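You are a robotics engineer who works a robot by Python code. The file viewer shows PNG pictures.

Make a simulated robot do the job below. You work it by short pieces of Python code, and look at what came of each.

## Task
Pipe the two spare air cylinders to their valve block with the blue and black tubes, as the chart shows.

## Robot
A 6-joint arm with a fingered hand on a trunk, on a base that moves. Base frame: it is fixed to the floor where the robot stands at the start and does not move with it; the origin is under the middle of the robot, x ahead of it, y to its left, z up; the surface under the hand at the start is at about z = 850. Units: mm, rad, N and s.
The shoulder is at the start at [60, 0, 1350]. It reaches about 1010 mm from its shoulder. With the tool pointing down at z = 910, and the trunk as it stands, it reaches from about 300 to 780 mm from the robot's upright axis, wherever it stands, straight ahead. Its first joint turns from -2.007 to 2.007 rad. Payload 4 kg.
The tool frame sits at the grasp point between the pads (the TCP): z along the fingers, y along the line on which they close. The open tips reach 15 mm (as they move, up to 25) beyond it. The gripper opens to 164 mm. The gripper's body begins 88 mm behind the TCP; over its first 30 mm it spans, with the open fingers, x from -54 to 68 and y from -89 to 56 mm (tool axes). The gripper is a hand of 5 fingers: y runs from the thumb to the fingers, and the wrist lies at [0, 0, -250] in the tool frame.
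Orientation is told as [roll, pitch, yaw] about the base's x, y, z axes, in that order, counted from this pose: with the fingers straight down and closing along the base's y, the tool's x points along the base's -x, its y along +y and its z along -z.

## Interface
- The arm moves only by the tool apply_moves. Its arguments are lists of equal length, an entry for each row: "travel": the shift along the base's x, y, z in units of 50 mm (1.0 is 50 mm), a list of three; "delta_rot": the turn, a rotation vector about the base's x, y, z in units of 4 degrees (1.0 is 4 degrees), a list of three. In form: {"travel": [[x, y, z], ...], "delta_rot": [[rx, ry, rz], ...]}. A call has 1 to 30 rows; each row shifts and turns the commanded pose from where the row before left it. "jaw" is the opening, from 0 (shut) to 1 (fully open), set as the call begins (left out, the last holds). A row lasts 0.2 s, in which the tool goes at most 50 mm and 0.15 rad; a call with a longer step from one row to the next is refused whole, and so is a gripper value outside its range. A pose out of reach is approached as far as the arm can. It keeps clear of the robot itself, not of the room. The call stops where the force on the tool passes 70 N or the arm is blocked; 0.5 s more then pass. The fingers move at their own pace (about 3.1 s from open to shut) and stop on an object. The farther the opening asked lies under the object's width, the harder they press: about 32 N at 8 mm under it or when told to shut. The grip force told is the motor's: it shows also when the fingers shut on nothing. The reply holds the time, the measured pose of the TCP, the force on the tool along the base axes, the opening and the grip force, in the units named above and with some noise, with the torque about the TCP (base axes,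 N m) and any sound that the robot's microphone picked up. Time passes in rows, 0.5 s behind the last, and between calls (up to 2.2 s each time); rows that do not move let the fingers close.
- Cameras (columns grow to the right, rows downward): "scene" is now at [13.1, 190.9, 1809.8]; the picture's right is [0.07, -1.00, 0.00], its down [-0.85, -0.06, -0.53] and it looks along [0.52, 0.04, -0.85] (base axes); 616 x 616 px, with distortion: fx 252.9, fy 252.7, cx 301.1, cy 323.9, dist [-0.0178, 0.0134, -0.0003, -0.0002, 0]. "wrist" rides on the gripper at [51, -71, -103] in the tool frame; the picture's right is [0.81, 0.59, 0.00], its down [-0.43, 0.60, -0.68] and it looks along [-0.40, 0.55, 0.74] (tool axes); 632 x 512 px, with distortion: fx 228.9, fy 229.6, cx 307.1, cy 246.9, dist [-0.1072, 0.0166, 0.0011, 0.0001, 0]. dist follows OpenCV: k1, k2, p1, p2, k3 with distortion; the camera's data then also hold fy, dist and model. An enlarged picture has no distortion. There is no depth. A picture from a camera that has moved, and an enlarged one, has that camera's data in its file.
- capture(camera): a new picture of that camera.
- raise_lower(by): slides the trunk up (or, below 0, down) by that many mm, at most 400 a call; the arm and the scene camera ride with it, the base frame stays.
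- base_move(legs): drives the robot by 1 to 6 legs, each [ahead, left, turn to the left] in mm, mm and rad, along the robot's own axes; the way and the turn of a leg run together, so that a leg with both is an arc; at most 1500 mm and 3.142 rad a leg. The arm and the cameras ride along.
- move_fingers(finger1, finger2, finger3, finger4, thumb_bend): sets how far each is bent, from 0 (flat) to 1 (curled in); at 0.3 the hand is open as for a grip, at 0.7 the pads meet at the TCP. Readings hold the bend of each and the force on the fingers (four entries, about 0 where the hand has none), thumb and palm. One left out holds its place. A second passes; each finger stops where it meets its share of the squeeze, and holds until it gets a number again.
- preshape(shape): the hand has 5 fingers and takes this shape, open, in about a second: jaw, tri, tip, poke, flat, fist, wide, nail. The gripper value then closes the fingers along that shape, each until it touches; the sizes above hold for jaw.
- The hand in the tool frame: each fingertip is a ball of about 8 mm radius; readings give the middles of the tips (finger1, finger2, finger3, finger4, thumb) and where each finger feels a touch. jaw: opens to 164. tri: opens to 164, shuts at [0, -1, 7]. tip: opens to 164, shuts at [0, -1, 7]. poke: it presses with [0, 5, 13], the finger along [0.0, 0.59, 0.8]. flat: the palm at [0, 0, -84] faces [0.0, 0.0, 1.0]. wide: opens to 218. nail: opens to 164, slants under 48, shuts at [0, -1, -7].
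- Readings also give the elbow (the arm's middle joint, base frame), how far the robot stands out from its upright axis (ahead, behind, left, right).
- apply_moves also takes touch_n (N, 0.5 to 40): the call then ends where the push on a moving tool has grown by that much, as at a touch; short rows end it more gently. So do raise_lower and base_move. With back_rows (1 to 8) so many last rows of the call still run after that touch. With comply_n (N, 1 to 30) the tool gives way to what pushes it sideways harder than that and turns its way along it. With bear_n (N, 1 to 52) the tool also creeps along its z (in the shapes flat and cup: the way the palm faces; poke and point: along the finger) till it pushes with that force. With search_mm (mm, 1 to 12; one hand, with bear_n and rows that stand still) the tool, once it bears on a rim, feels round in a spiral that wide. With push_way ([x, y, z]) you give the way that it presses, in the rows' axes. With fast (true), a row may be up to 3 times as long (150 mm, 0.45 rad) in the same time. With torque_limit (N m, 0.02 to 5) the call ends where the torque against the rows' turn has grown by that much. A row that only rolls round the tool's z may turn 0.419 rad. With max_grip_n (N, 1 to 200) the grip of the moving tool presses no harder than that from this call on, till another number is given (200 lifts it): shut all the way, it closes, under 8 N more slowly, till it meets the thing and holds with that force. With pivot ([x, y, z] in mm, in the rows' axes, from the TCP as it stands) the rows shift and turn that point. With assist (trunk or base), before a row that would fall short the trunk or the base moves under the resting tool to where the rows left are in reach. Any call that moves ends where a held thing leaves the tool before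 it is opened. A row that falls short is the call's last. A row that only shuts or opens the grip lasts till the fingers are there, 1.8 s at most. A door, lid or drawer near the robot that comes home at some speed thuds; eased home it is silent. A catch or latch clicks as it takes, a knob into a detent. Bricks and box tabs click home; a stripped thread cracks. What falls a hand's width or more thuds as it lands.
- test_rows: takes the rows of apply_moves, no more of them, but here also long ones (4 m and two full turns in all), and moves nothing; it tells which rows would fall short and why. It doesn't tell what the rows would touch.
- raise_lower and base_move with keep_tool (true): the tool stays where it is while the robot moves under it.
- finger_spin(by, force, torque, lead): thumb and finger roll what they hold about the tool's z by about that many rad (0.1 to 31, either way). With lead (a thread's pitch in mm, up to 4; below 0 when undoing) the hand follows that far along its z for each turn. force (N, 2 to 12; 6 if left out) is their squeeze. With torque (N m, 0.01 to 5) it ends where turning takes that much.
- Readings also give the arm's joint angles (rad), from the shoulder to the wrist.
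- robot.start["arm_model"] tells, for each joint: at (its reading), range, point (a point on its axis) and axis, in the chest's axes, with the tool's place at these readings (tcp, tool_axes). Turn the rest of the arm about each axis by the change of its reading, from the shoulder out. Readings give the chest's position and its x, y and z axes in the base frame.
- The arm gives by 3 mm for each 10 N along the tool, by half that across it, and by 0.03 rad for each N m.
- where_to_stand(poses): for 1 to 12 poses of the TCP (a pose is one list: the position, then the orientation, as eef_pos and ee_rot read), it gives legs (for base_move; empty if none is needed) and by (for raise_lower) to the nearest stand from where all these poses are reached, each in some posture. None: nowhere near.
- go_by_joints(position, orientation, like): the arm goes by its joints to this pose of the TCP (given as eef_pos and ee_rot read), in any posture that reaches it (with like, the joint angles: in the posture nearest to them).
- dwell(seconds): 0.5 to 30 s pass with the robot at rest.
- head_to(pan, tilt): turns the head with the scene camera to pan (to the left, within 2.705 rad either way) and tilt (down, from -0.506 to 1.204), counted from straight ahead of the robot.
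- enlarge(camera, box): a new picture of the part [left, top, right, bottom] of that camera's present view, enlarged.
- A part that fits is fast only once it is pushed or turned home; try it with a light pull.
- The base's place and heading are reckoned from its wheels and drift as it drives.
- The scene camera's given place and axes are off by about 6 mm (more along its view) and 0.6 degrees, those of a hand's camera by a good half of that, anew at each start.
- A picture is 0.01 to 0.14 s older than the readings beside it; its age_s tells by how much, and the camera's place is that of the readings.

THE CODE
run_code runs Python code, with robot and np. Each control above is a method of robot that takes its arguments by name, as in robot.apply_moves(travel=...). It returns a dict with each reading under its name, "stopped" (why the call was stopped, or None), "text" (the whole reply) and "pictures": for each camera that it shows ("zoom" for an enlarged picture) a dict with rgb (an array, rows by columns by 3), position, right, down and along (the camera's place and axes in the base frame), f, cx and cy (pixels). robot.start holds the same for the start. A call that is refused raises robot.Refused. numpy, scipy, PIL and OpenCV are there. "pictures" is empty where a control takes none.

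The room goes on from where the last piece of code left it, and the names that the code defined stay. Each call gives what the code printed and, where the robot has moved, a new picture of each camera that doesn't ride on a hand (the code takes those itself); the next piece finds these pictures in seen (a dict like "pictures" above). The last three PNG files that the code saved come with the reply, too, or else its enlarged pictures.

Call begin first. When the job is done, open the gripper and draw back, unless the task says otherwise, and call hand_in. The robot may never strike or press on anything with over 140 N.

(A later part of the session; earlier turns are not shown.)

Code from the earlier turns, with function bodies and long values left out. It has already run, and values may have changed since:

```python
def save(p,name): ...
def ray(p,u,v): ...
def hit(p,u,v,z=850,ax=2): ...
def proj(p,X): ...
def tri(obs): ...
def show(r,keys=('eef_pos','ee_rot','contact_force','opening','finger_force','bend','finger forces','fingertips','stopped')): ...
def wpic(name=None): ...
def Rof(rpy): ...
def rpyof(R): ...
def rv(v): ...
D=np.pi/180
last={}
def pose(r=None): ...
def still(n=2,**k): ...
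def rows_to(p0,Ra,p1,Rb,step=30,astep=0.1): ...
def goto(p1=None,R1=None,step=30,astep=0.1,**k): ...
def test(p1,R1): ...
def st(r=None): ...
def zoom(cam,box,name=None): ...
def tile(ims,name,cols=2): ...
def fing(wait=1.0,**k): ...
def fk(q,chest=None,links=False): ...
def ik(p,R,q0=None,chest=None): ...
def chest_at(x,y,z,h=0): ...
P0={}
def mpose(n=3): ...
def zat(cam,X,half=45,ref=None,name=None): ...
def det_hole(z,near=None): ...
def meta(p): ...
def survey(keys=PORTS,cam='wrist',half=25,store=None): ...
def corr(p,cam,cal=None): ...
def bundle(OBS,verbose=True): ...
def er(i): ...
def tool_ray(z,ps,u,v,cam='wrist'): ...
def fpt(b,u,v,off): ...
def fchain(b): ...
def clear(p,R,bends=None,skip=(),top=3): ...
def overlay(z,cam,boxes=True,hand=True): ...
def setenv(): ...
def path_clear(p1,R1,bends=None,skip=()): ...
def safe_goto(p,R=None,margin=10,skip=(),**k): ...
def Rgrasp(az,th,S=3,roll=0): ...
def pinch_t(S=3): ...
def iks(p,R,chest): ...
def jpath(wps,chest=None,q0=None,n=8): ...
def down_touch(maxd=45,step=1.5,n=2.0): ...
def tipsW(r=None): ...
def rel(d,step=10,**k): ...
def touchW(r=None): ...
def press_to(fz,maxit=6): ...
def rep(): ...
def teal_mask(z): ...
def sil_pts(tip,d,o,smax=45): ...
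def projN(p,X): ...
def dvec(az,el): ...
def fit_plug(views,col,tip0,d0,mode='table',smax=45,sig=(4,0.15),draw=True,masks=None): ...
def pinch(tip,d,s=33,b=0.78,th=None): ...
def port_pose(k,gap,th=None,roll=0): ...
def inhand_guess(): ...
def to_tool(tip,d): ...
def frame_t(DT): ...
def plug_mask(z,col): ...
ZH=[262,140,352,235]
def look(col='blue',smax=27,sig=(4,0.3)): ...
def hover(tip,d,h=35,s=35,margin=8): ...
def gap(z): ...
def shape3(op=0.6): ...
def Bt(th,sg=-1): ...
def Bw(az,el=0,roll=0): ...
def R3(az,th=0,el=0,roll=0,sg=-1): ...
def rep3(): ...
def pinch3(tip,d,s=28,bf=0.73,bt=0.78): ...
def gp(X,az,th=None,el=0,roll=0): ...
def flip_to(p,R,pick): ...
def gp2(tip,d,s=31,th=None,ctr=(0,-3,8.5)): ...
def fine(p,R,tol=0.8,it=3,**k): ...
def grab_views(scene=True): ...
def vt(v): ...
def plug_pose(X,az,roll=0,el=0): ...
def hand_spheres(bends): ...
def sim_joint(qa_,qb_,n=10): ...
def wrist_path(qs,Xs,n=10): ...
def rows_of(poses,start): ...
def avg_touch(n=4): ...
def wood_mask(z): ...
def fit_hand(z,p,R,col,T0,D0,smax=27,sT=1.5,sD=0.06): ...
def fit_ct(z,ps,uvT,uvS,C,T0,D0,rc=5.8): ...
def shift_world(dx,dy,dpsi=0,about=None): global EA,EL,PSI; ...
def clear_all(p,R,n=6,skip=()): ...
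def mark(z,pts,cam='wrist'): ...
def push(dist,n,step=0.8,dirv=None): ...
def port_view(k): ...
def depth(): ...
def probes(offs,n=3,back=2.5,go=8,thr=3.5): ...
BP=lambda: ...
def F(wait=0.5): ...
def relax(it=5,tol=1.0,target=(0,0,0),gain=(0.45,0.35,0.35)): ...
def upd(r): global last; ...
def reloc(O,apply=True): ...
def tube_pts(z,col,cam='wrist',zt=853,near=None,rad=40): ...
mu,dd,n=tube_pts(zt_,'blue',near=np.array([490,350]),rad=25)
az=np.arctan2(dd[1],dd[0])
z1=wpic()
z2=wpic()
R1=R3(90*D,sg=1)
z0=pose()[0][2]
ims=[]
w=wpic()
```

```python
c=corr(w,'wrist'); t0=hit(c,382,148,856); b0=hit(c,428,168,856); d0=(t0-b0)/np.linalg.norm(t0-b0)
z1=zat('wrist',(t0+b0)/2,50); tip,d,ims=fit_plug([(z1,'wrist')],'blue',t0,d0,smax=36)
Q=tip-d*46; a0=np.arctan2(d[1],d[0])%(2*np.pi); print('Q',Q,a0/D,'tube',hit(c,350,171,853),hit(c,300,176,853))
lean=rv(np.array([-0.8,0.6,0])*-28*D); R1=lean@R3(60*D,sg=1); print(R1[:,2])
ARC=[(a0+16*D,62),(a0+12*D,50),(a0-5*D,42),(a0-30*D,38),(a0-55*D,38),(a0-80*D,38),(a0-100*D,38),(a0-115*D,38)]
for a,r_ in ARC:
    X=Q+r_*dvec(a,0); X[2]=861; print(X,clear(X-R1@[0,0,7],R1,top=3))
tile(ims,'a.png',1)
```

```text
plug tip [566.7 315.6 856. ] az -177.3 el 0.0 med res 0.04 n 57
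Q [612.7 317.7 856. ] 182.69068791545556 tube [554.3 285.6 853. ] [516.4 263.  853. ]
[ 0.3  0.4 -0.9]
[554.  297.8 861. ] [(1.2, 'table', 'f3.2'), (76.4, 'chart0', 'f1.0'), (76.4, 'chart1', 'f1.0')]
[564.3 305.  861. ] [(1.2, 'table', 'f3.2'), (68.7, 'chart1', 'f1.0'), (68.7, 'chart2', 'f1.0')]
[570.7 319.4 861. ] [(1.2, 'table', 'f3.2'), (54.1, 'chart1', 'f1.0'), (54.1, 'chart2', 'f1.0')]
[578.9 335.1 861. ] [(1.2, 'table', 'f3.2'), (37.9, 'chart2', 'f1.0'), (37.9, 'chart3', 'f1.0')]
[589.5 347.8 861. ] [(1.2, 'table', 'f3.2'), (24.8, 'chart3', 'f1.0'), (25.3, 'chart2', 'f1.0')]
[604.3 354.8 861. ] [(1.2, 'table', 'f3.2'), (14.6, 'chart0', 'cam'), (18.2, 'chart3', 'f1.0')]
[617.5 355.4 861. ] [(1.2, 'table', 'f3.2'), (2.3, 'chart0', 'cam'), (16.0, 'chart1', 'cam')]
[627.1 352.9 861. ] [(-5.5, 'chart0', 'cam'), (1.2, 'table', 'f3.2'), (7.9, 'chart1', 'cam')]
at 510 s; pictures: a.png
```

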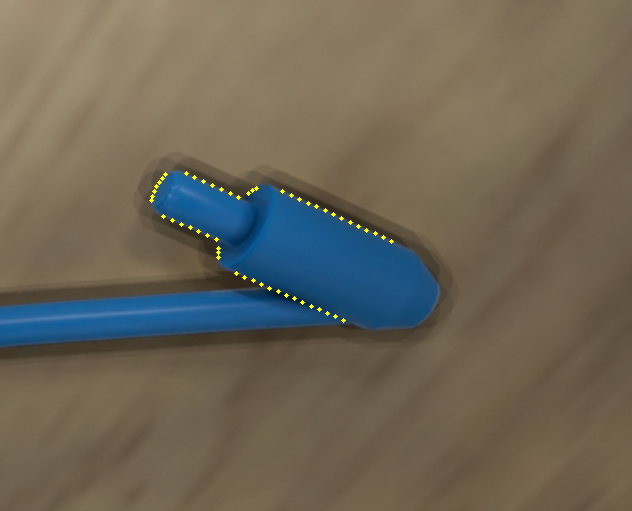

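```python
def lean_R(toward,ang,az): 
    t=dvec(toward,0); return rv(np.cross([0,0,1.],t)*ang)@R3(az,sg=1)
R1=lean_R(200*D,28*D,120*D); PTIP=np.array([0,1,7.])
Xs=Q+26*dvec(25*D,0); Xs[2]=861; print(clear(Xs-R1@PTIP,R1)); 
jpath([(Xs-R1@PTIP+[-20,0,50],R1)])
if safe_goto(Xs-R1@PTIP+[-20,0,50],R1) and safe_goto(Xs-R1@PTIP+[0,0,8],R1,skip=('table',)):
    down_touch(15,0.7,1.5); rel([0,0,1.2]); p0=pose()[0]; ims=[]
    for s_ in (45,85):
        goto(p0+dvec(208*D,0)*s_,R1,step=5,touch_n=5); ims.append(zoom('scene',[280,295,360,375]))
    rel([5,3,2]); rel([0,0,50]); ims.append(zoom('scene',[280,295,360,375])); w=wpic(); tile(ims+[w],'a.png')
```

```text
[(5.1, 'table', 'f2.2'), (29.2, 'chart3', 'f2.0'), (29.7, 'chart2', 'f2.0')]
[0.24, 0.69, 1.84, 0.96, 0.33, -1.64] err 0 min|q5| 0.31 maxjump 0.36
at 524 s; pictures: scene, a.png
```

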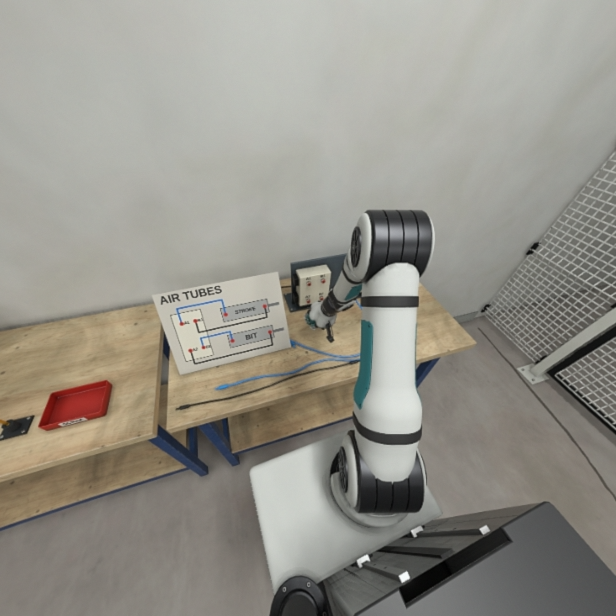

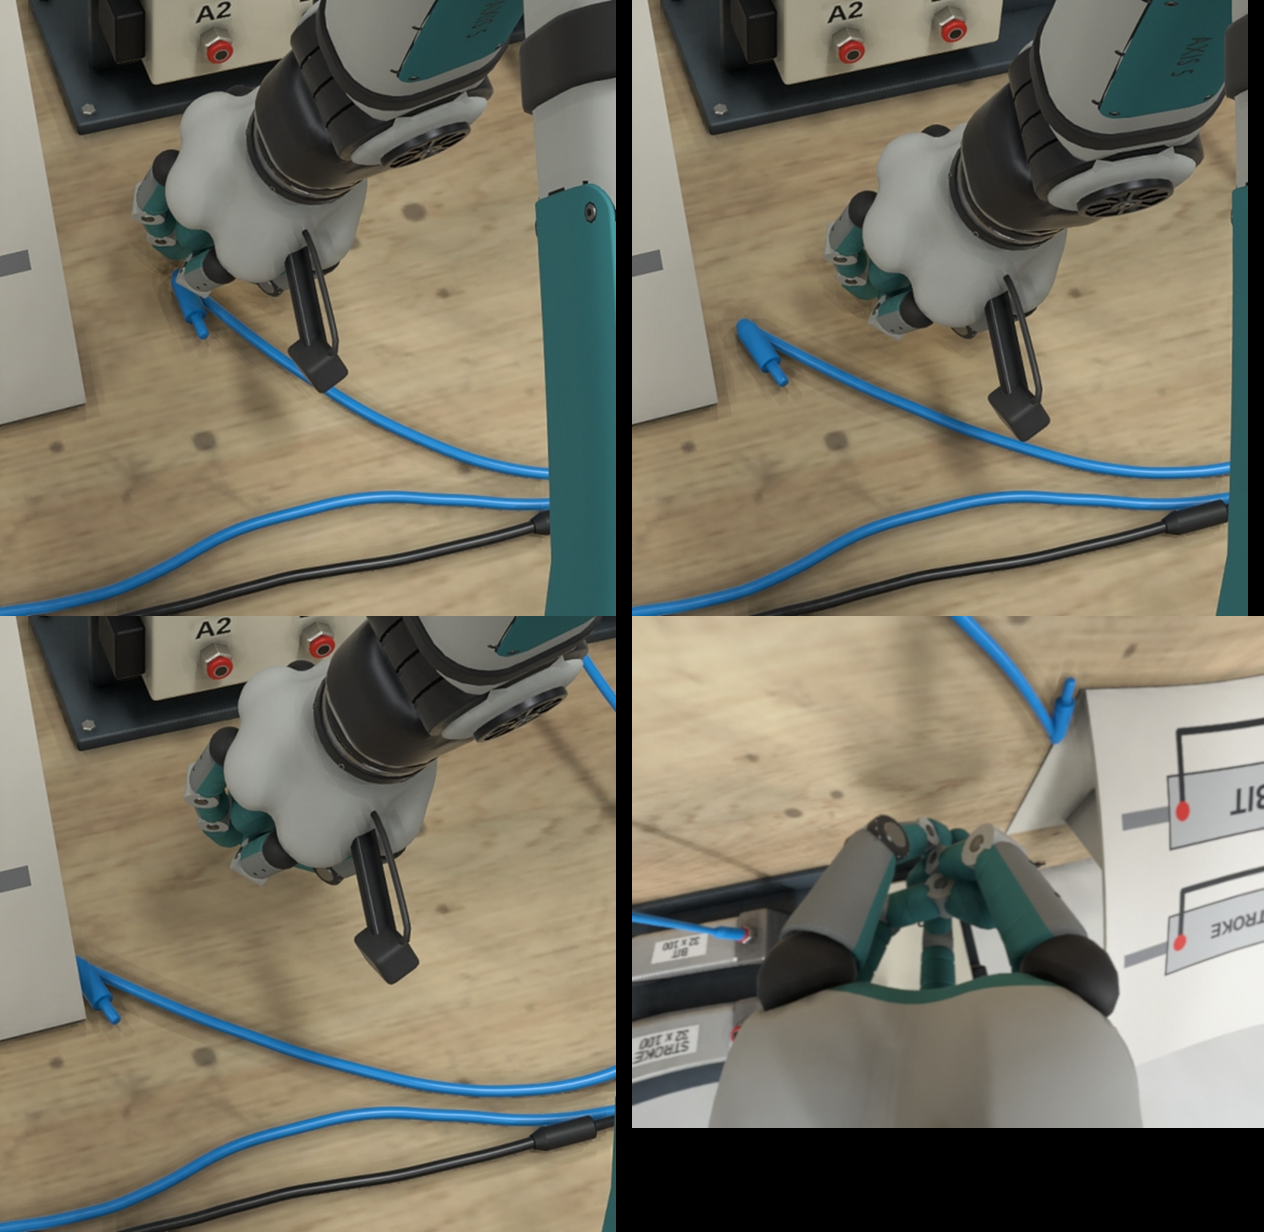

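```python
def shapeP():
    upd(robot.move_fingers(finger2=0.4,finger3=0.4,thumb_bend=0.4)); upd(robot.dwell(seconds=1))
    upd(robot.move_fingers(finger1=0.4)); upd(robot.dwell(seconds=1.5))
    upd(robot.move_fingers(finger4=0.4)); upd(robot.dwell(seconds=2))
    upd(robot.move_fingers(finger3=1.0)); upd(robot.dwell(seconds=2))
    fing(finger2=0.62,finger4=0.62,finger1=0.56,thumb_bend=0.56,wait=0.5)
safe_goto([500,250,990],R3(40*D,sg=1)); shapeP()
TH=40*D; PP=er(3)*4+[0,0,7]
def gP(X,az,th=None,roll=0):
    R=Rgrasp(az,TH if th is None else th,3,roll); return np.array(X,float)-R@PP,R
jpath([gP([480,300,930],55*D),gP([480,300,861],55*D),gP([570,320,861],45*D),gP(P0['B2']-EA*25,PSI)])
```

```text
{'finger2': 0.62, 'finger4': 0.62, 'finger1': 0.56, 'thumb_bend': 0.56} -> [0.56, 0.62, 1.0, 0.62, 0.56] [[35.7, -11.1, 7.2], [13.9, 19.4, 6.7], [12.0, -16.3, -46.8], [-21.8, -7.2, 5.8], [0.8, -36.5, 5.6]] [0.0, 0.0, 0.0, 0.0, 0.1, 0.0] 28.3 
[0.56, 0.61, 2.04, 1.09, 0.81, 0.08] err 0 min|q5| 0.77 maxjump 0.15
[0.56, 0.78, 1.99, 1.2, 0.76, -0.08] err 0 min|q5| 0.76 maxjump 0.03
[0.43, 0.84, 1.85, 1.36, 0.66, 0.1] err 0 min|q5| 0.66 maxjump 0.03
[0.38, 0.72, 1.83, 1.98, 0.22, 0.28] err 0 min|q5| 0.22 maxjump 0.09
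at 541 s; pictures: scene
```

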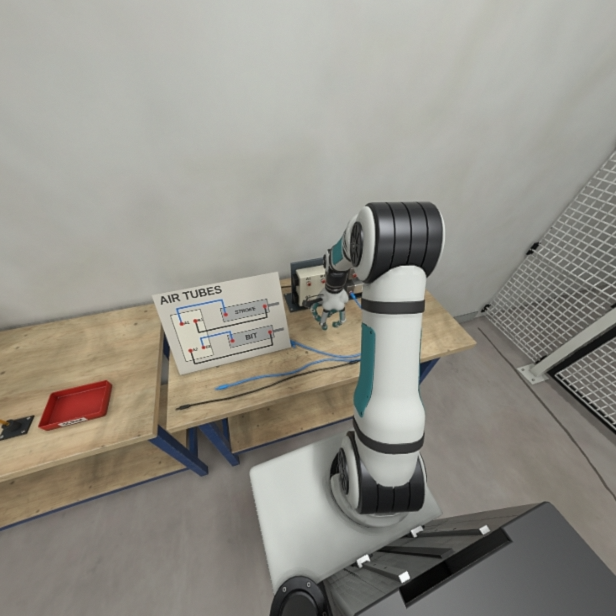

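```python
upd(robot.raise_lower(by=-100,keep_tool=True))
safe_goto(*gP([480,310,915],52*D)); w=wpic(); zt_=zoom('wrist',[200,40,415,260])
mu,dd,n=tube_pts(zt_,'blue',near=np.array([495,320]),rad=25); print(mu,np.arctan2(dd[1],dd[0])/D,n); tile([w,zt_],'a.png')
```

```text
[488.8 327.1 853. ] 47.53191576237895 293
at 545 s; pictures: scene, a.png
```

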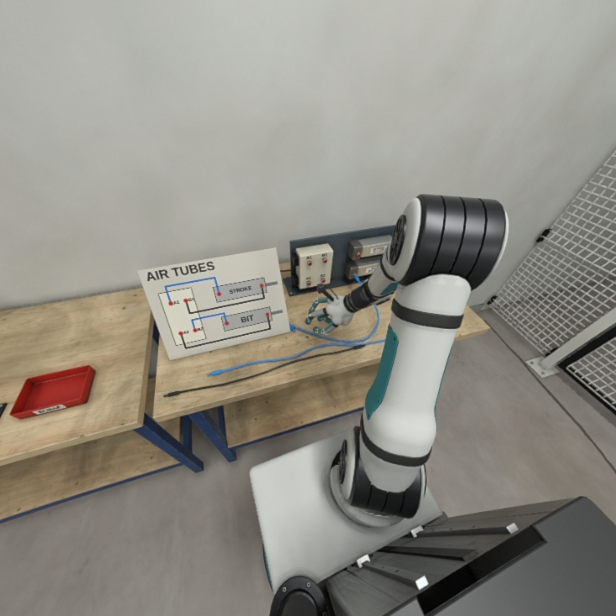

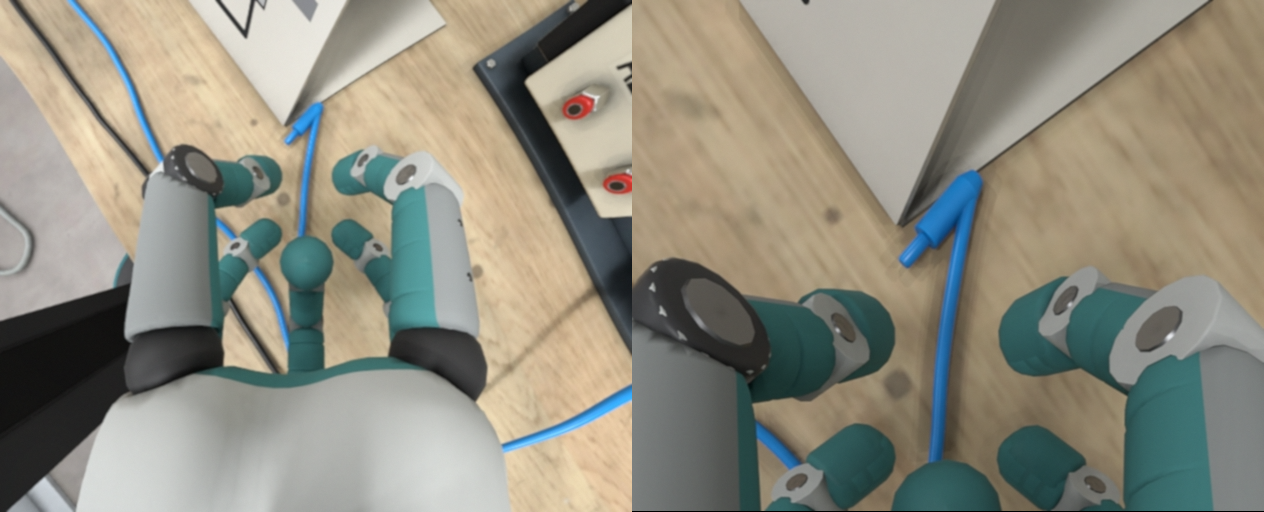

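```python
az=48*D; X=mu-dd*10
fine(*gP([X[0],X[1],875],az)); upd(robot.move_fingers(finger2=0.648,finger4=0.648)); down_touch(20,0.7,1.5); rel([0,0,1.2])
p,R=pose(); ZP0=(p+R@PP)[2]; print(ZP0); ims=[]
for X,az in (([482,280],46),([485,240],42)):
    goto(*gP(X+[ZP0],az*D),step=5,astep=0.03,touch_n=5); ims.append(wpic())
tile(ims,'a.png'); st()
```

```text
861.1695167182103
pos [483.5, 238.9, 870.0] rot [-0.594, 0.393, 2.814] F [-0.6, 0.6, -0.1] op 28.3 g 0.1 ff [0.0, 0.0, 0.1, 0.0, 0.1, 0.0] q [0.654, 0.538, 0.0, 2.054, 1.134, 0.771, 0.187]
at 559 s; pictures: scene, a.png
```

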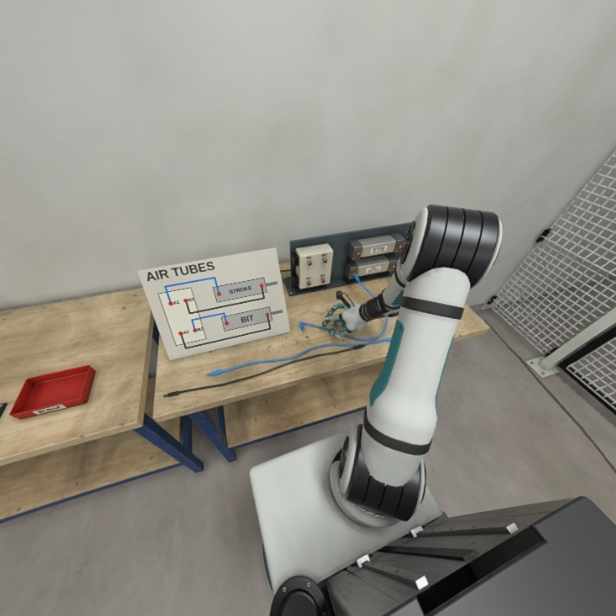

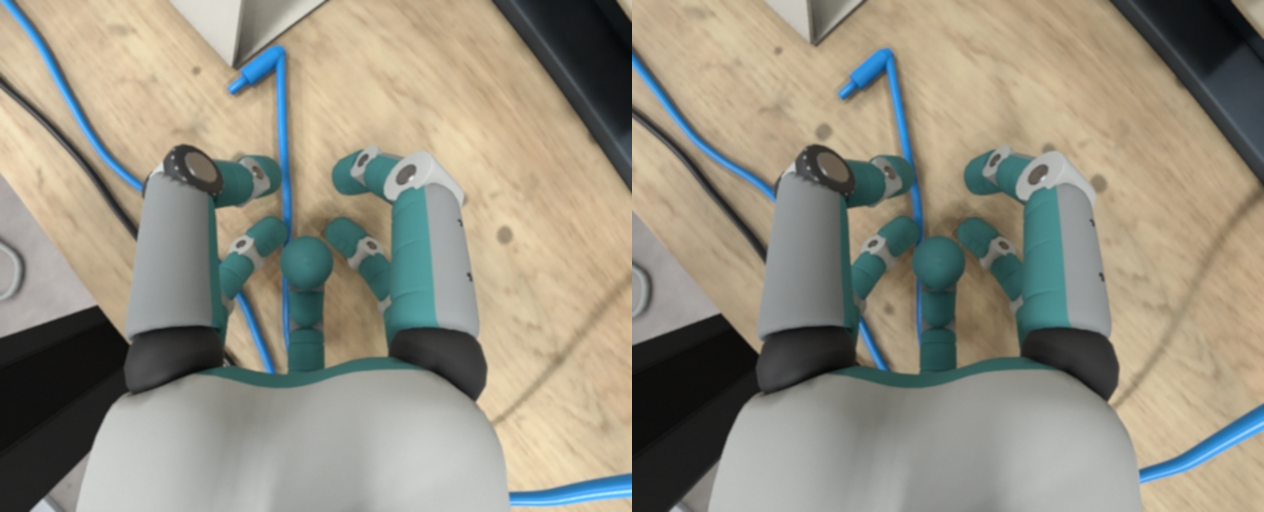

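```python
c=corr(ims[1],'wrist'); print('Q',hit(c,886-632,52,856),'tip',hit(c,842-632,95,856)); ims=[]
for X,az in (([525,262],42),([555,282],42),([575,296],42)):
    print(clear(*gP(X+[ZP0],az*D),skip=('table',),top=1))
    goto(*gP(X+[ZP0],az*D),step=5,astep=0.03,touch_n=5); ims.append(zoom('wrist',[200,60,415,260]))
tile(ims,'a.png'); st()
```

```text
Q [550.4 348.1 856. ] tip [508.2 349.4 856. ]
[(89.8, 'chart0', 'f5.1')]
[(68.0, 'chart1', 'f5.1')]
STOPPED stopped in row 8: the force on the tool changed by as much as was asked; the commanded pose now lies on the row's line, as far along as the tool got
[(50.9, 'fitA2', 'f1.1')]
pos [572.6, 295.6, 867.7] rot [-0.598, 0.385, 2.81] F [-1.2, -0.7, 3.5] op 28.3 g 0.9 ff [0.1, 0.9, 0.2, 0.4, 0.0, 0.1] q [0.461, 0.627, 0.0, 1.892, 1.173, 0.707, 0.36]
at 566 s; pictures: scene, a.png
```

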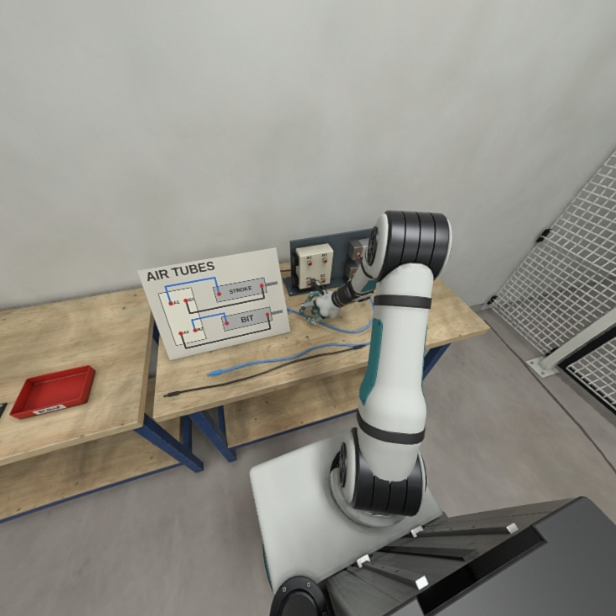

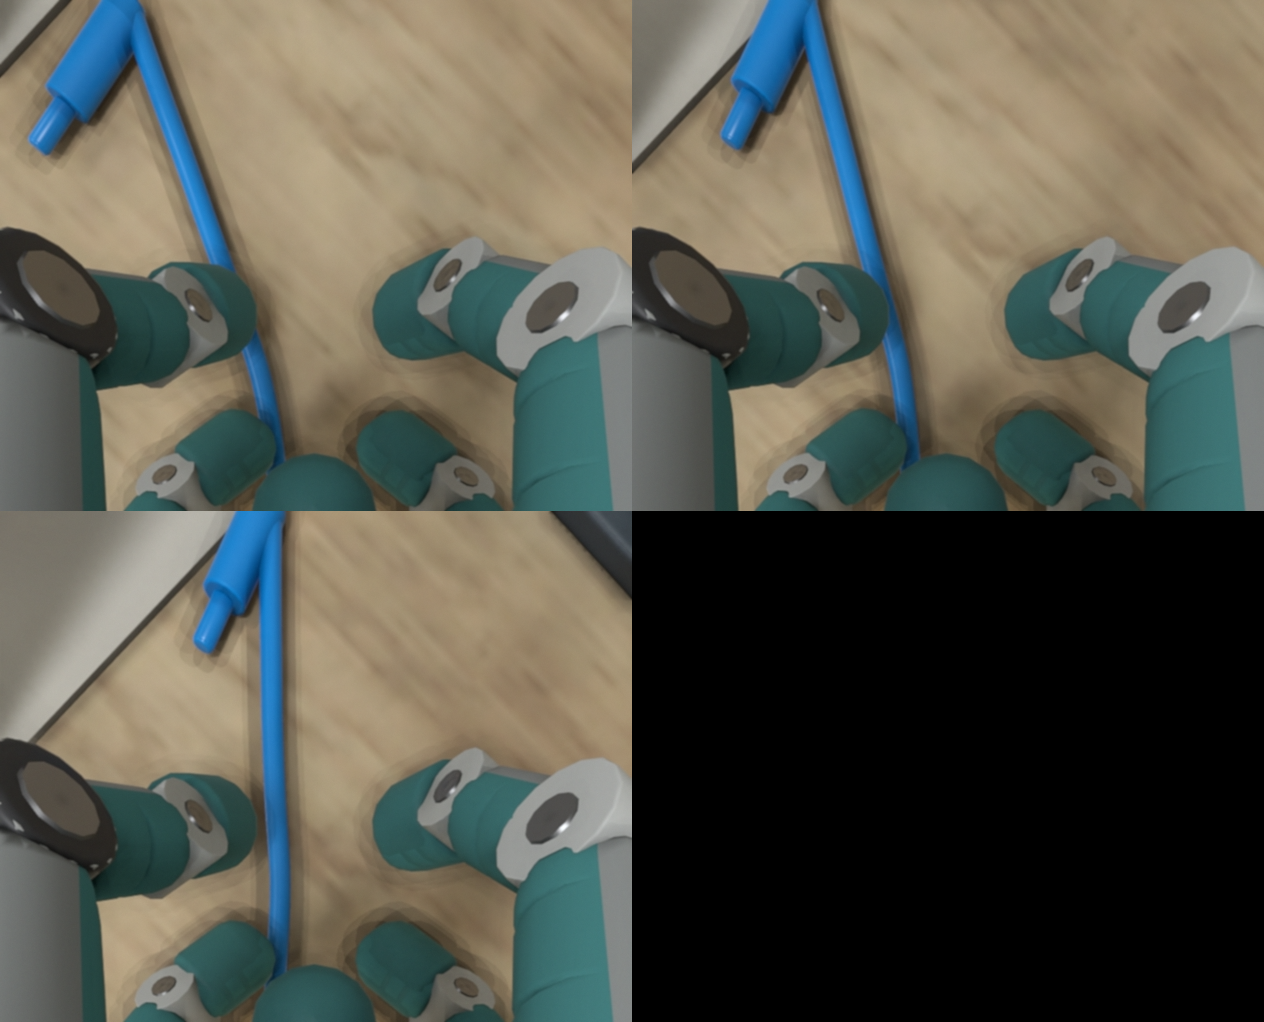

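```python
rel([0,0,1.0]); ims=[]
for X,az in (([520,245],45),([470,205],48)):
    goto(*gP(X+[ZP0],az*D),step=4,astep=0.03,touch_n=6); ims.append(wpic()); st()
tile(ims,'a.png')
```

```text
pos [518.7, 242.7, 868.0] rot [-0.6, 0.392, 2.859] F [0.3, 0.3, -0.1] op 28.3 g 0.1 ff [0.0, 0.0, 0.0, 0.1, 0.0, 0.0] q [0.609, 0.602, 0.0, 1.937, 1.089, 0.801, 0.253] 
pos [468.5, 204.2, 870.3] rot [-0.592, 0.388, 2.921] F [-0.7, 0.2, -0.2] op 28.3 g 0.0 ff [0.0, 0.1, 0.0, 0.1, 0.1, 0.0] q [0.731, 0.586, 0.0, 1.957, 0.977, 0.881, 0.185]
at 575 s; pictures: scene, a.png
```

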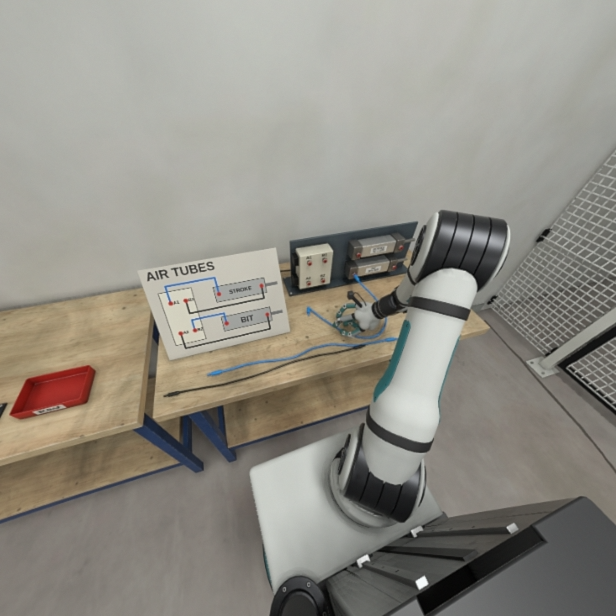

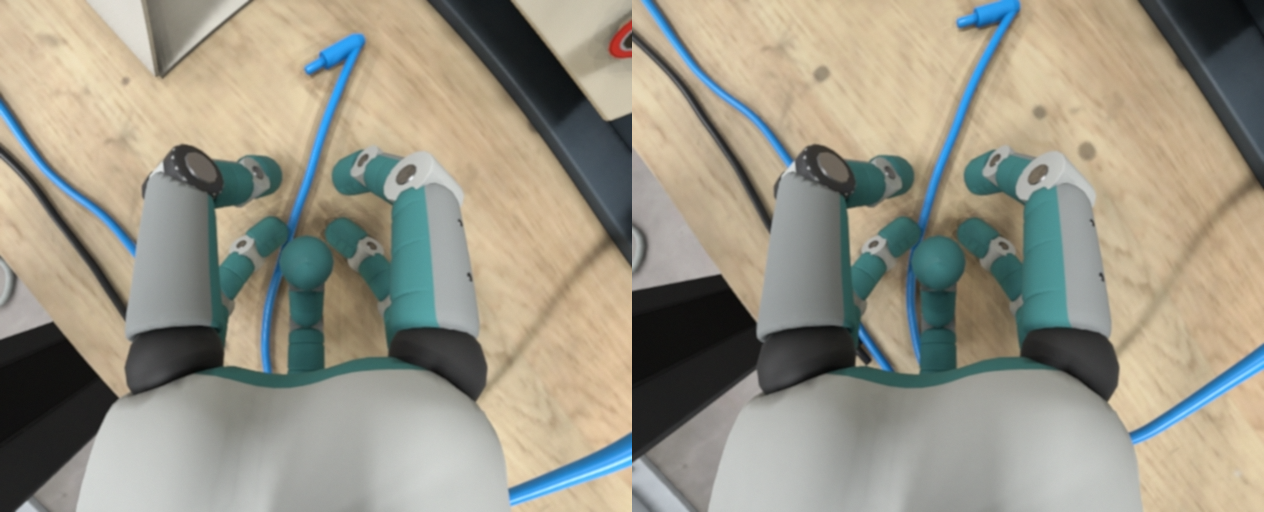

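```python
c=corr(ims[1],'wrist'); print('Q',hit(c,1016-632,5,856),'tip',hit(c,958-632,23,856))
upd(robot.move_fingers(finger2=0.60)); 
for b in (0.63,0.61,0.59): upd(robot.move_fingers(finger4=b))
ims=[wpic()]
rel([0,0,12],1.5); upd(robot.dwell(seconds=2)); ims.append(wpic()); rel([0,0,45])
safe_goto(*gP([550,280,920],48*D)); upd(robot.dwell(seconds=2)); w=wpic(); tile(ims+[w],'a.png')
```

```text
Q [617.7 288.4 856. ] tip [575.7 303.5 856. ]
at 587 s; pictures: scene, a.png
```

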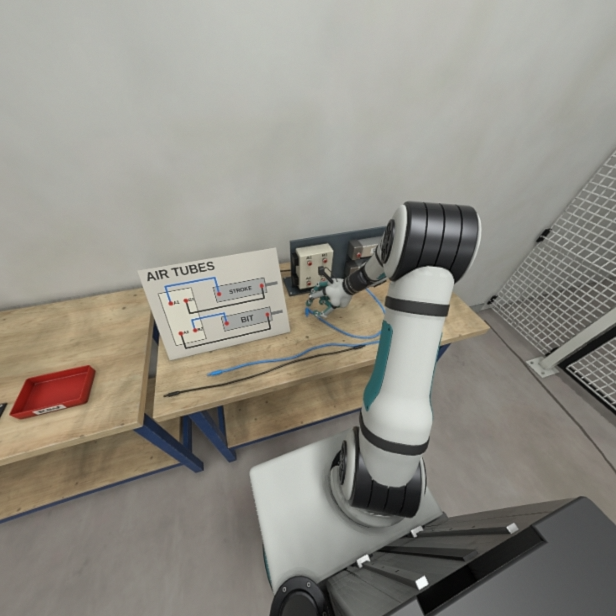

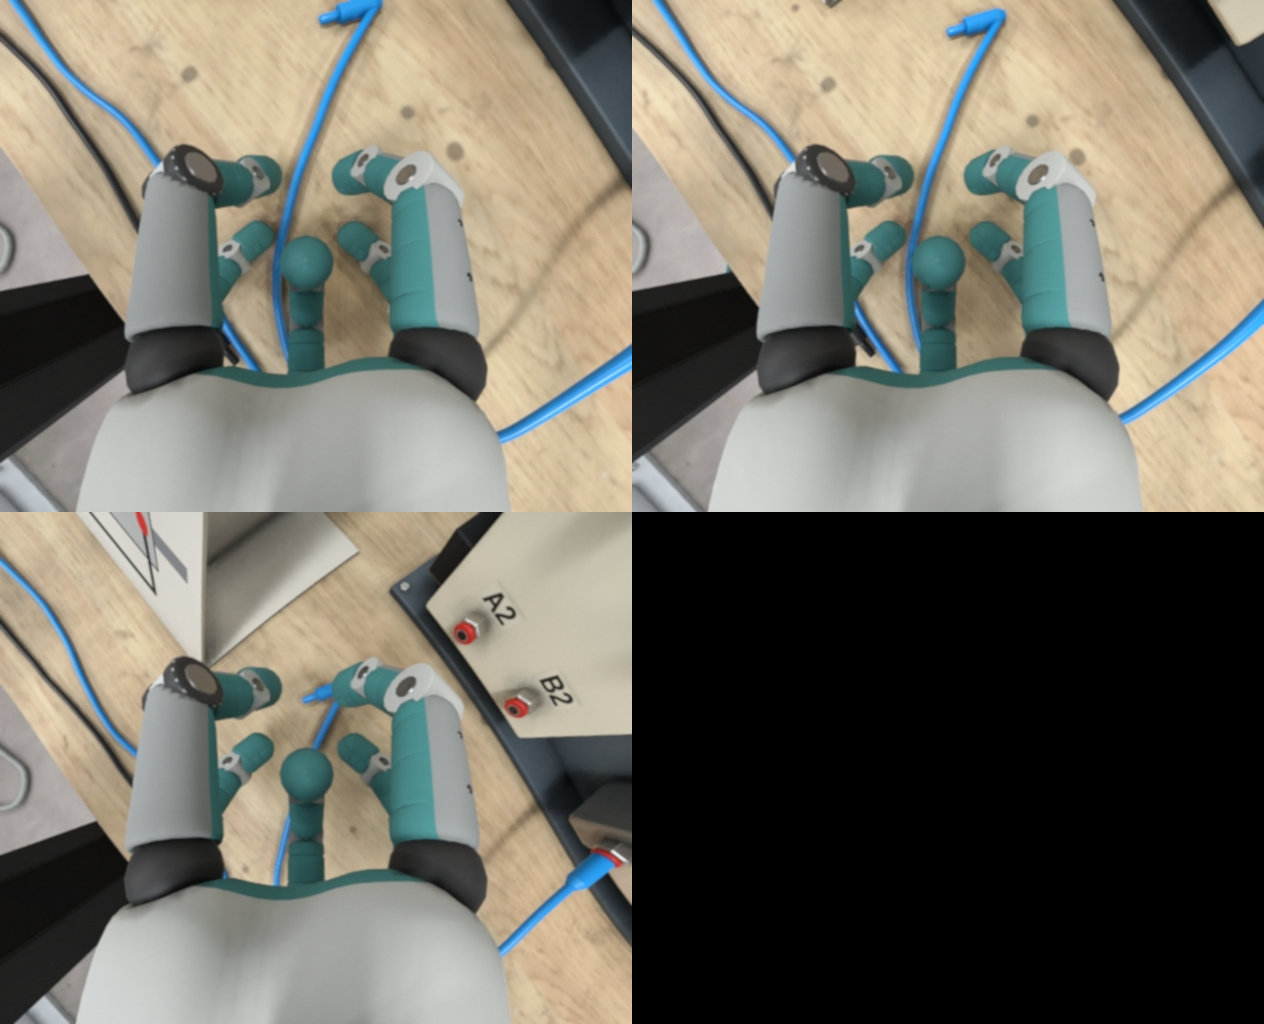

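```python
safe_goto(*gP([560,290,900],40*D)); upd(robot.move_fingers(finger2=0.8,finger4=0.66,finger1=0.6,thumb_bend=0.6)); upd(robot.dwell(seconds=1)); print(last['bend'],tipsW())
safe_goto(*gP([535,275,900],40*D))
z1=zat('wrist',[595,302,856],50); tip,d,ims=fit_plug([(z1,'wrist')],'blue',np.array([572,311,856.]),dvec(162*D,0),smax=34)
Q=tip-d*46; a0=np.arctan2(d[1],d[0])%(2*np.pi); print(Q,a0/D)
F4=np.array(last['fingertips'][3]); R1=Rgrasp(40*D,TH)
ARC=[(a0+17*D,52),(a0+10*D,40),(a0-10*D,37),(a0-30*D,37),(a0-50*D,37),(a0-70*D,37),(a0-90*D,37)]
for a,r_ in ARC:
    X=Q+r_*dvec(a,0); X[2]=861.5; print(X,clear(X-R1@F4,R1,top=3))
tile(ims,'a.png',1)
```

```text
[0.6, 0.8, 1.0, 0.66, 0.6] [[586.9 289.1 916.4]
 [552.  291.  914.3]
 [548.6 277.8 955.6]
 [551.1 299.4 898.5]
 [565.  314.3 916.6]]
plug tip [572.4 310.9 856. ] az 159.3 el 0.0 med res 0.10 n 53
[615.4 294.7 856. ] 159.2626166496807
[563.5 298.  861.5] [(3.2, 'table', 'f4.2'), (57.6, 'fitA2', 'f1.1'), (68.2, 'chart3', 'f5.1')]
[576.1 302.1 861.5] [(3.2, 'table', 'f4.2'), (45.4, 'fitA2', 'f1.1'), (58.5, 'block', 'f1.1')]
[583.6 313.6 861.5] [(3.2, 'table', 'f4.2'), (40.2, 'fitA2', 'f1.1'), (51.8, 'block', 'f1.1')]
[592.  323.3 861.5] [(3.2, 'table', 'f4.2'), (35.0, 'fitA2', 'f1.0'), (42.8, 'chart3', 'f5.1')]
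[603.2 329.6 861.5] [(3.2, 'table', 'f4.2'), (28.7, 'fitA2', 'f1.0'), (34.2, 'block', 'f1.1')]
[615.9 331.7 861.5] [(3.2, 'table', 'f4.2'), (21.6, 'fitA2', 'f1.0'), (22.4, 'block', 'f1.1')]
[628.5 329.3 861.5] [(3.2, 'table', 'f4.2'), (9.6, 'block', 'f1.1'), (12.9, 'fitA2', 'f1.0')]
at 591 s; pictures: scene, a.png
```

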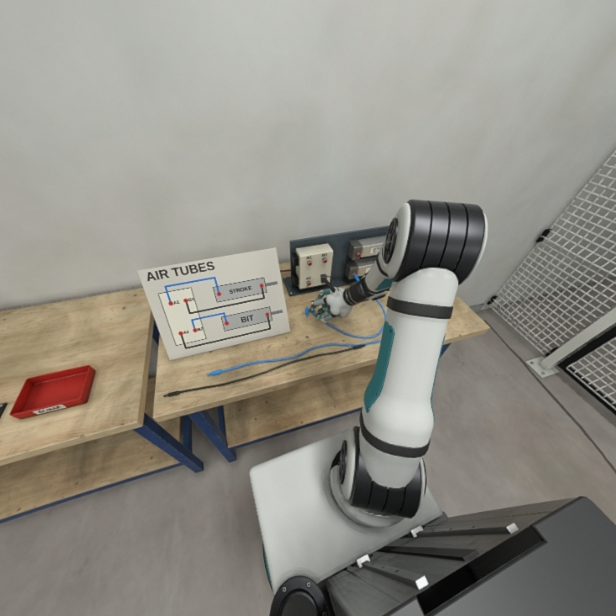

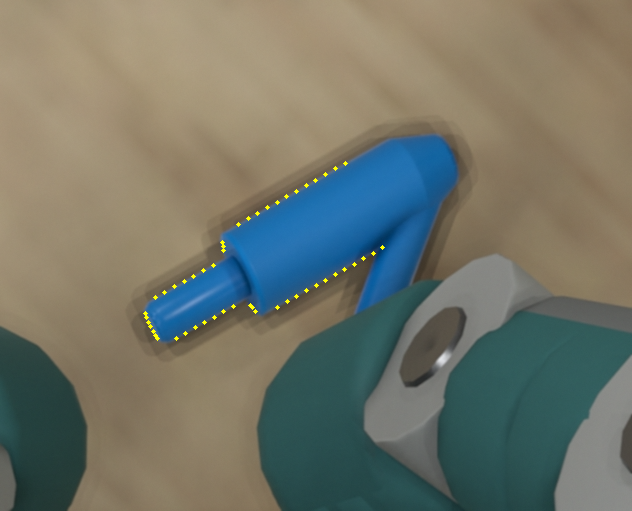

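```python
ims=[]
def f4_at(X): return np.array(X)-R1@F4
X=Q+ARC[0][1]*dvec(ARC[0][0],0); X[2]=880; fine(f4_at(X),R1); X[2]=861.8; fine(f4_at(X),R1,touch_n=2); st()
for i,(a,r_) in enumerate(ARC[1:6]):
    X=Q+r_*dvec(a,0); X[2]=861.8; goto(f4_at(X),R1,step=3,touch_n=5)
    if i>0: ims.append(zoom('wrist',[230,110,385,260]))
tile(ims,'a.png'); st()
```

```text
pos [571.3, 283.9, 870.7] rot [-0.595, 0.386, 2.777] F [0.1, -0.1, -0.2] op 18.2 g 0.0 ff [0.0, 0.1, 0.1, 0.0, 0.0, 0.0] q [0.473, 0.62, 0.0, 1.897, 1.182, 0.693, 0.368] 
pos [624.6, 320.1, 870.1] rot [-0.592, 0.392, 2.779] F [-0.1, 0.6, -0.4] op 18.2 g 0.4 ff [0.0, 0.0, 0.0, 0.1, 0.0, 0.0] q [0.37, 0.682, 0.0, 1.778, 1.171, 0.653, 0.483]
at 602 s; pictures: scene, a.png
```

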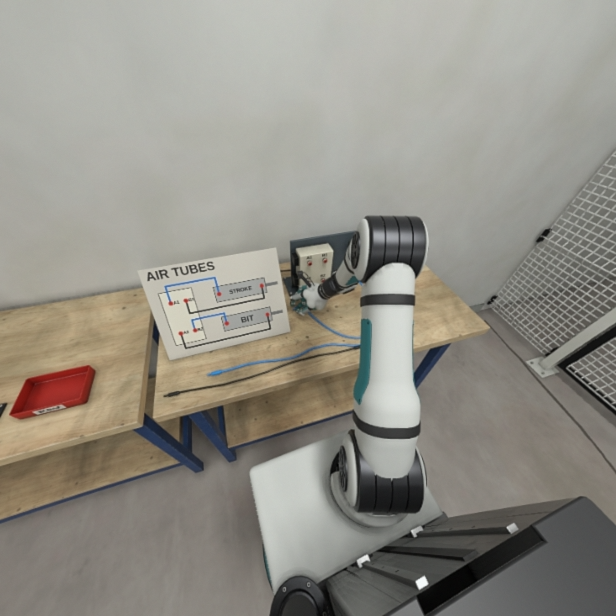

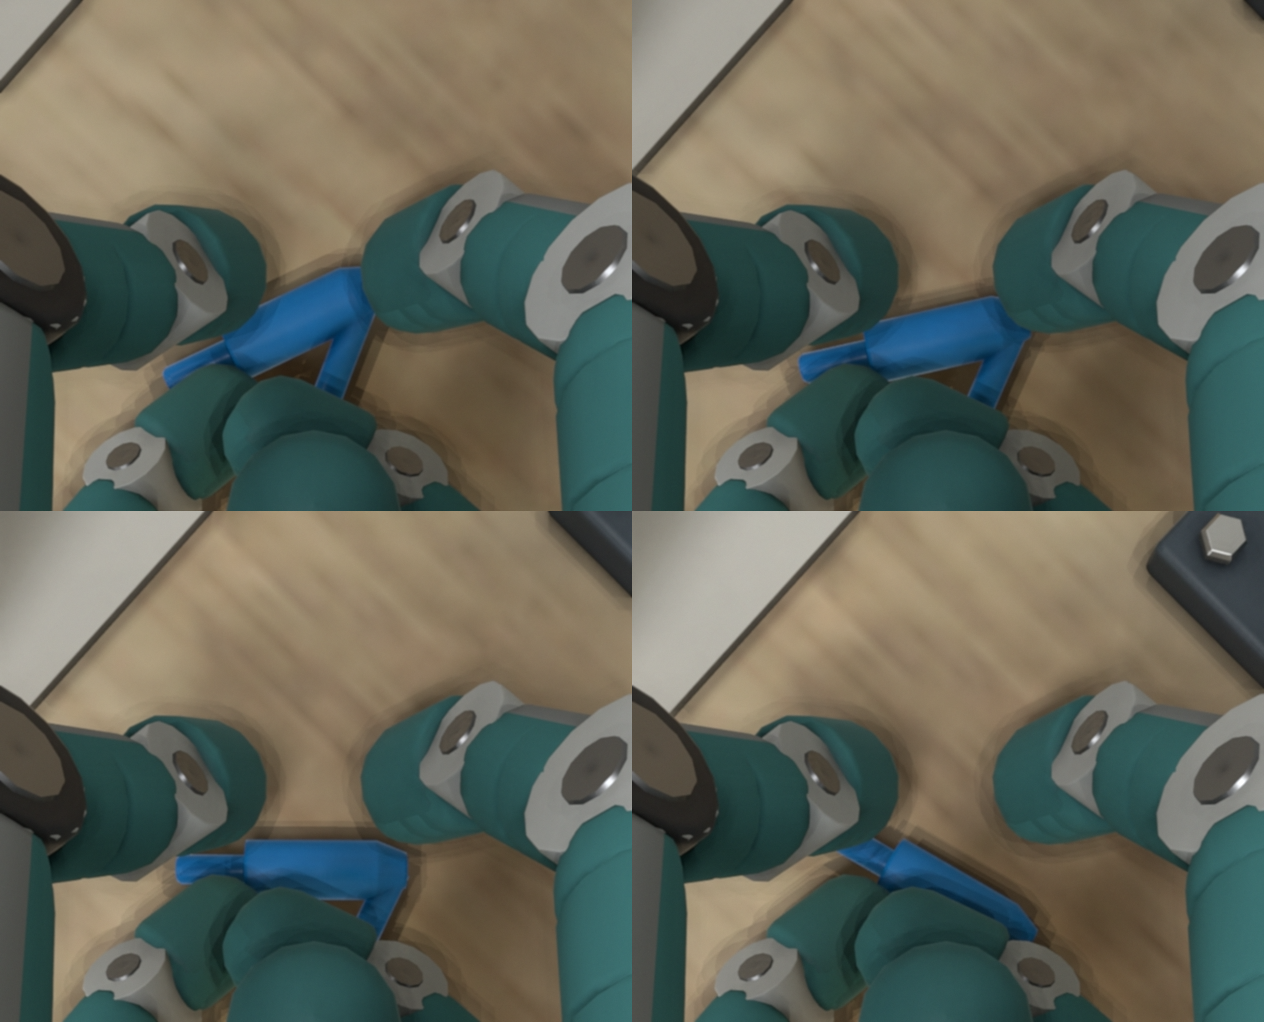

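```python
rel([-4,-1,1],2); rel([-8,-4,25],4); upd(robot.move_fingers(finger2=0.62,finger4=0.62)); upd(robot.dwell(seconds=1))
safe_goto(*gP([585,305,895],45*D)); z1=zat('wrist',[635,335,856],50)
tip,d,ims=fit_plug([(z1,'wrist')],'blue',np.array([630,357,856.]),dvec(100*D,0),smax=34); tile(ims+[wpic()],'a.png')
azp=np.arctan2(d[1],d[0]); bP=[0.62,0.63,1,0.63,0.62]
for daz in (0,-15,-30):
    for th in (0,15,30,45):
        X=tip-d*30; X[2]=861; print(daz,th,clear(*gP(X,azp+daz*D,th*D),bP,skip=('table',),top=2))
```

```text
plug tip [624.9 351.5 856. ] az 100.6 el -0.0 med res 0.08 n 43
0 0 [(-24.7, 'chart2', 'cam'), (-17.0, 'chart3', 'cam')]
0 15 [(-12.0, 'chart2', 'cam'), (-9.8, 'fitA1', 'wrist')]
0 30 [(-20.3, 'fitB1', 'wrist'), (-14.9, 'fitA1', 'wrist')]
0 45 [(-30.2, 'fitB1', 'wrist'), (-26.4, 'block', 'wrist')]
-15 0 [(-20.7, 'chart3', 'cam'), (-2.8, 'chart2', 'cam')]
-15 15 [(-13.9, 'chart3', 'cam'), (-11.8, 'chart2', 'cam')]
-15 30 [(-13.7, 'fitA2', 'f2.0'), (-1.8, 'block', 'f2.0')]
-15 45 [(-6.4, 'fitA2', 'f2.0'), (-2.6, 'fitB2', 'body')]
-30 0 [(-2.0, 'chart3', 'cam'), (3.0, 'block', 'f2.0')]
-30 15 [(-11.4, 'chart3', 'cam'), (-3.4, 'fitA2', 'f2.0')]
-30 30 [(-1.3, 'fitA2', 'f2.0'), (8.6, 'block', 'f2.0')]
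-30 45 [(7.9, 'fitA2', 'f2.0'), (11.9, 'block', 'f2.0')]
at 608 s; pictures: scene, a.png
```

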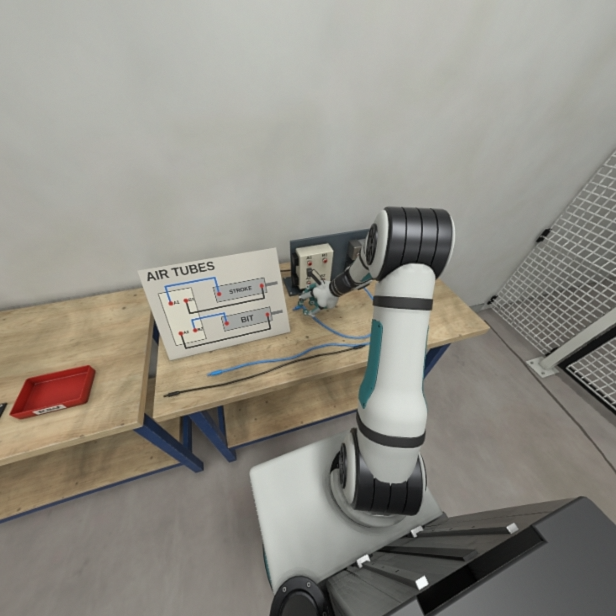

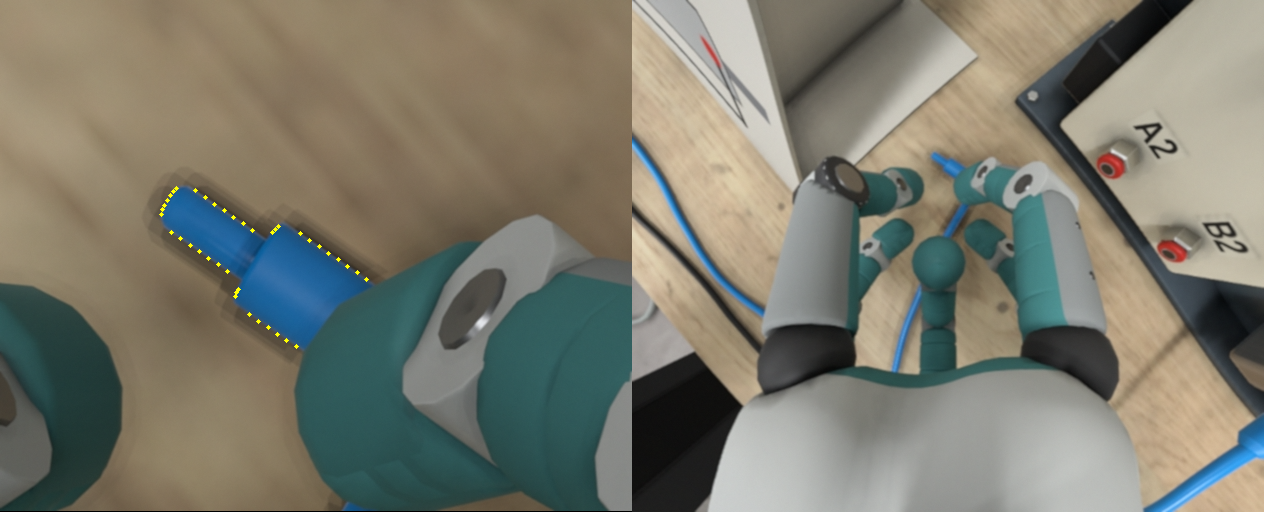

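```python
upd(robot.move_fingers(finger1=0.62,thumb_bend=0.62,finger2=0.615,finger4=0.615))
X=tip-d*29; X[2]=861; PP=er(3)*6+[0,0,7]; pg,Rg=gP(X,62*D,43*D); print(clear(pg,Rg,skip=('table',)))
ims=[]
if safe_goto(pg+[0,0,16],Rg,margin=6,skip=('table',)):
    fine(pg+[0,0,12],Rg); down_touch(18,0.7,1.5); rel([0,0,1.0]); ims.append(zoom('wrist',ZH)); rep()
    for b in (0.64,0.655,0.668):
        upd(robot.move_fingers(finger2=b,finger4=b)); rep(); ims.append(zoom('wrist',ZH))
tile(ims,'a.png')
```

```text
[(13.2, 'fitA2', 'f2.0'), (16.4, 'block', 'f2.0'), (27.8, 'fitB2', 'f2.0')]
 tcp z 869.9 F None bend [0.62, 0.61, 1.0, 0.6, 0.62] ff [0.0, 1.5, 0.0, 1.2, 0.1, 0.0] P [651.5 309.1 858.4] [605.4 333.3 857.7] d 52.1 [None, array([649.1, 313.3, 848.9]), None, array([609.4, 334.2, 848.6]), None]
 tcp z 869.8 F [-0.02, 0.16, 0.75] bend [0.62, 0.64, 1.0, 0.64, 0.62] ff [0.0, 0.0, 0.0, 0.0, 0.0, 0.0] P [645.2 314.4 860.3] [613.2 330.6 862.3] d 35.9 []
 tcp z 869.9 F [-0.16, 0.13, -0.18] bend [0.62, 0.65, 1.0, 0.65, 0.62] ff [0.0, 0.0, 0.1, 0.0, 0.1, 0.0] P [644.6 314.8 861.8] [614.2 330.6 861.2] d 34.2 []
 tcp z 869.9 F [-0.18, -0.41, -0.05] bend [0.62, 0.66, 1.0, 0.66, 0.62] ff [0.0, 0.1, 0.1, 0.1, 0.0, 0.0] P [644.2 316.1 861.6] [615.  330.2 861.1] d 32.4 []
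at 620 s; pictures: scene, a.png
```

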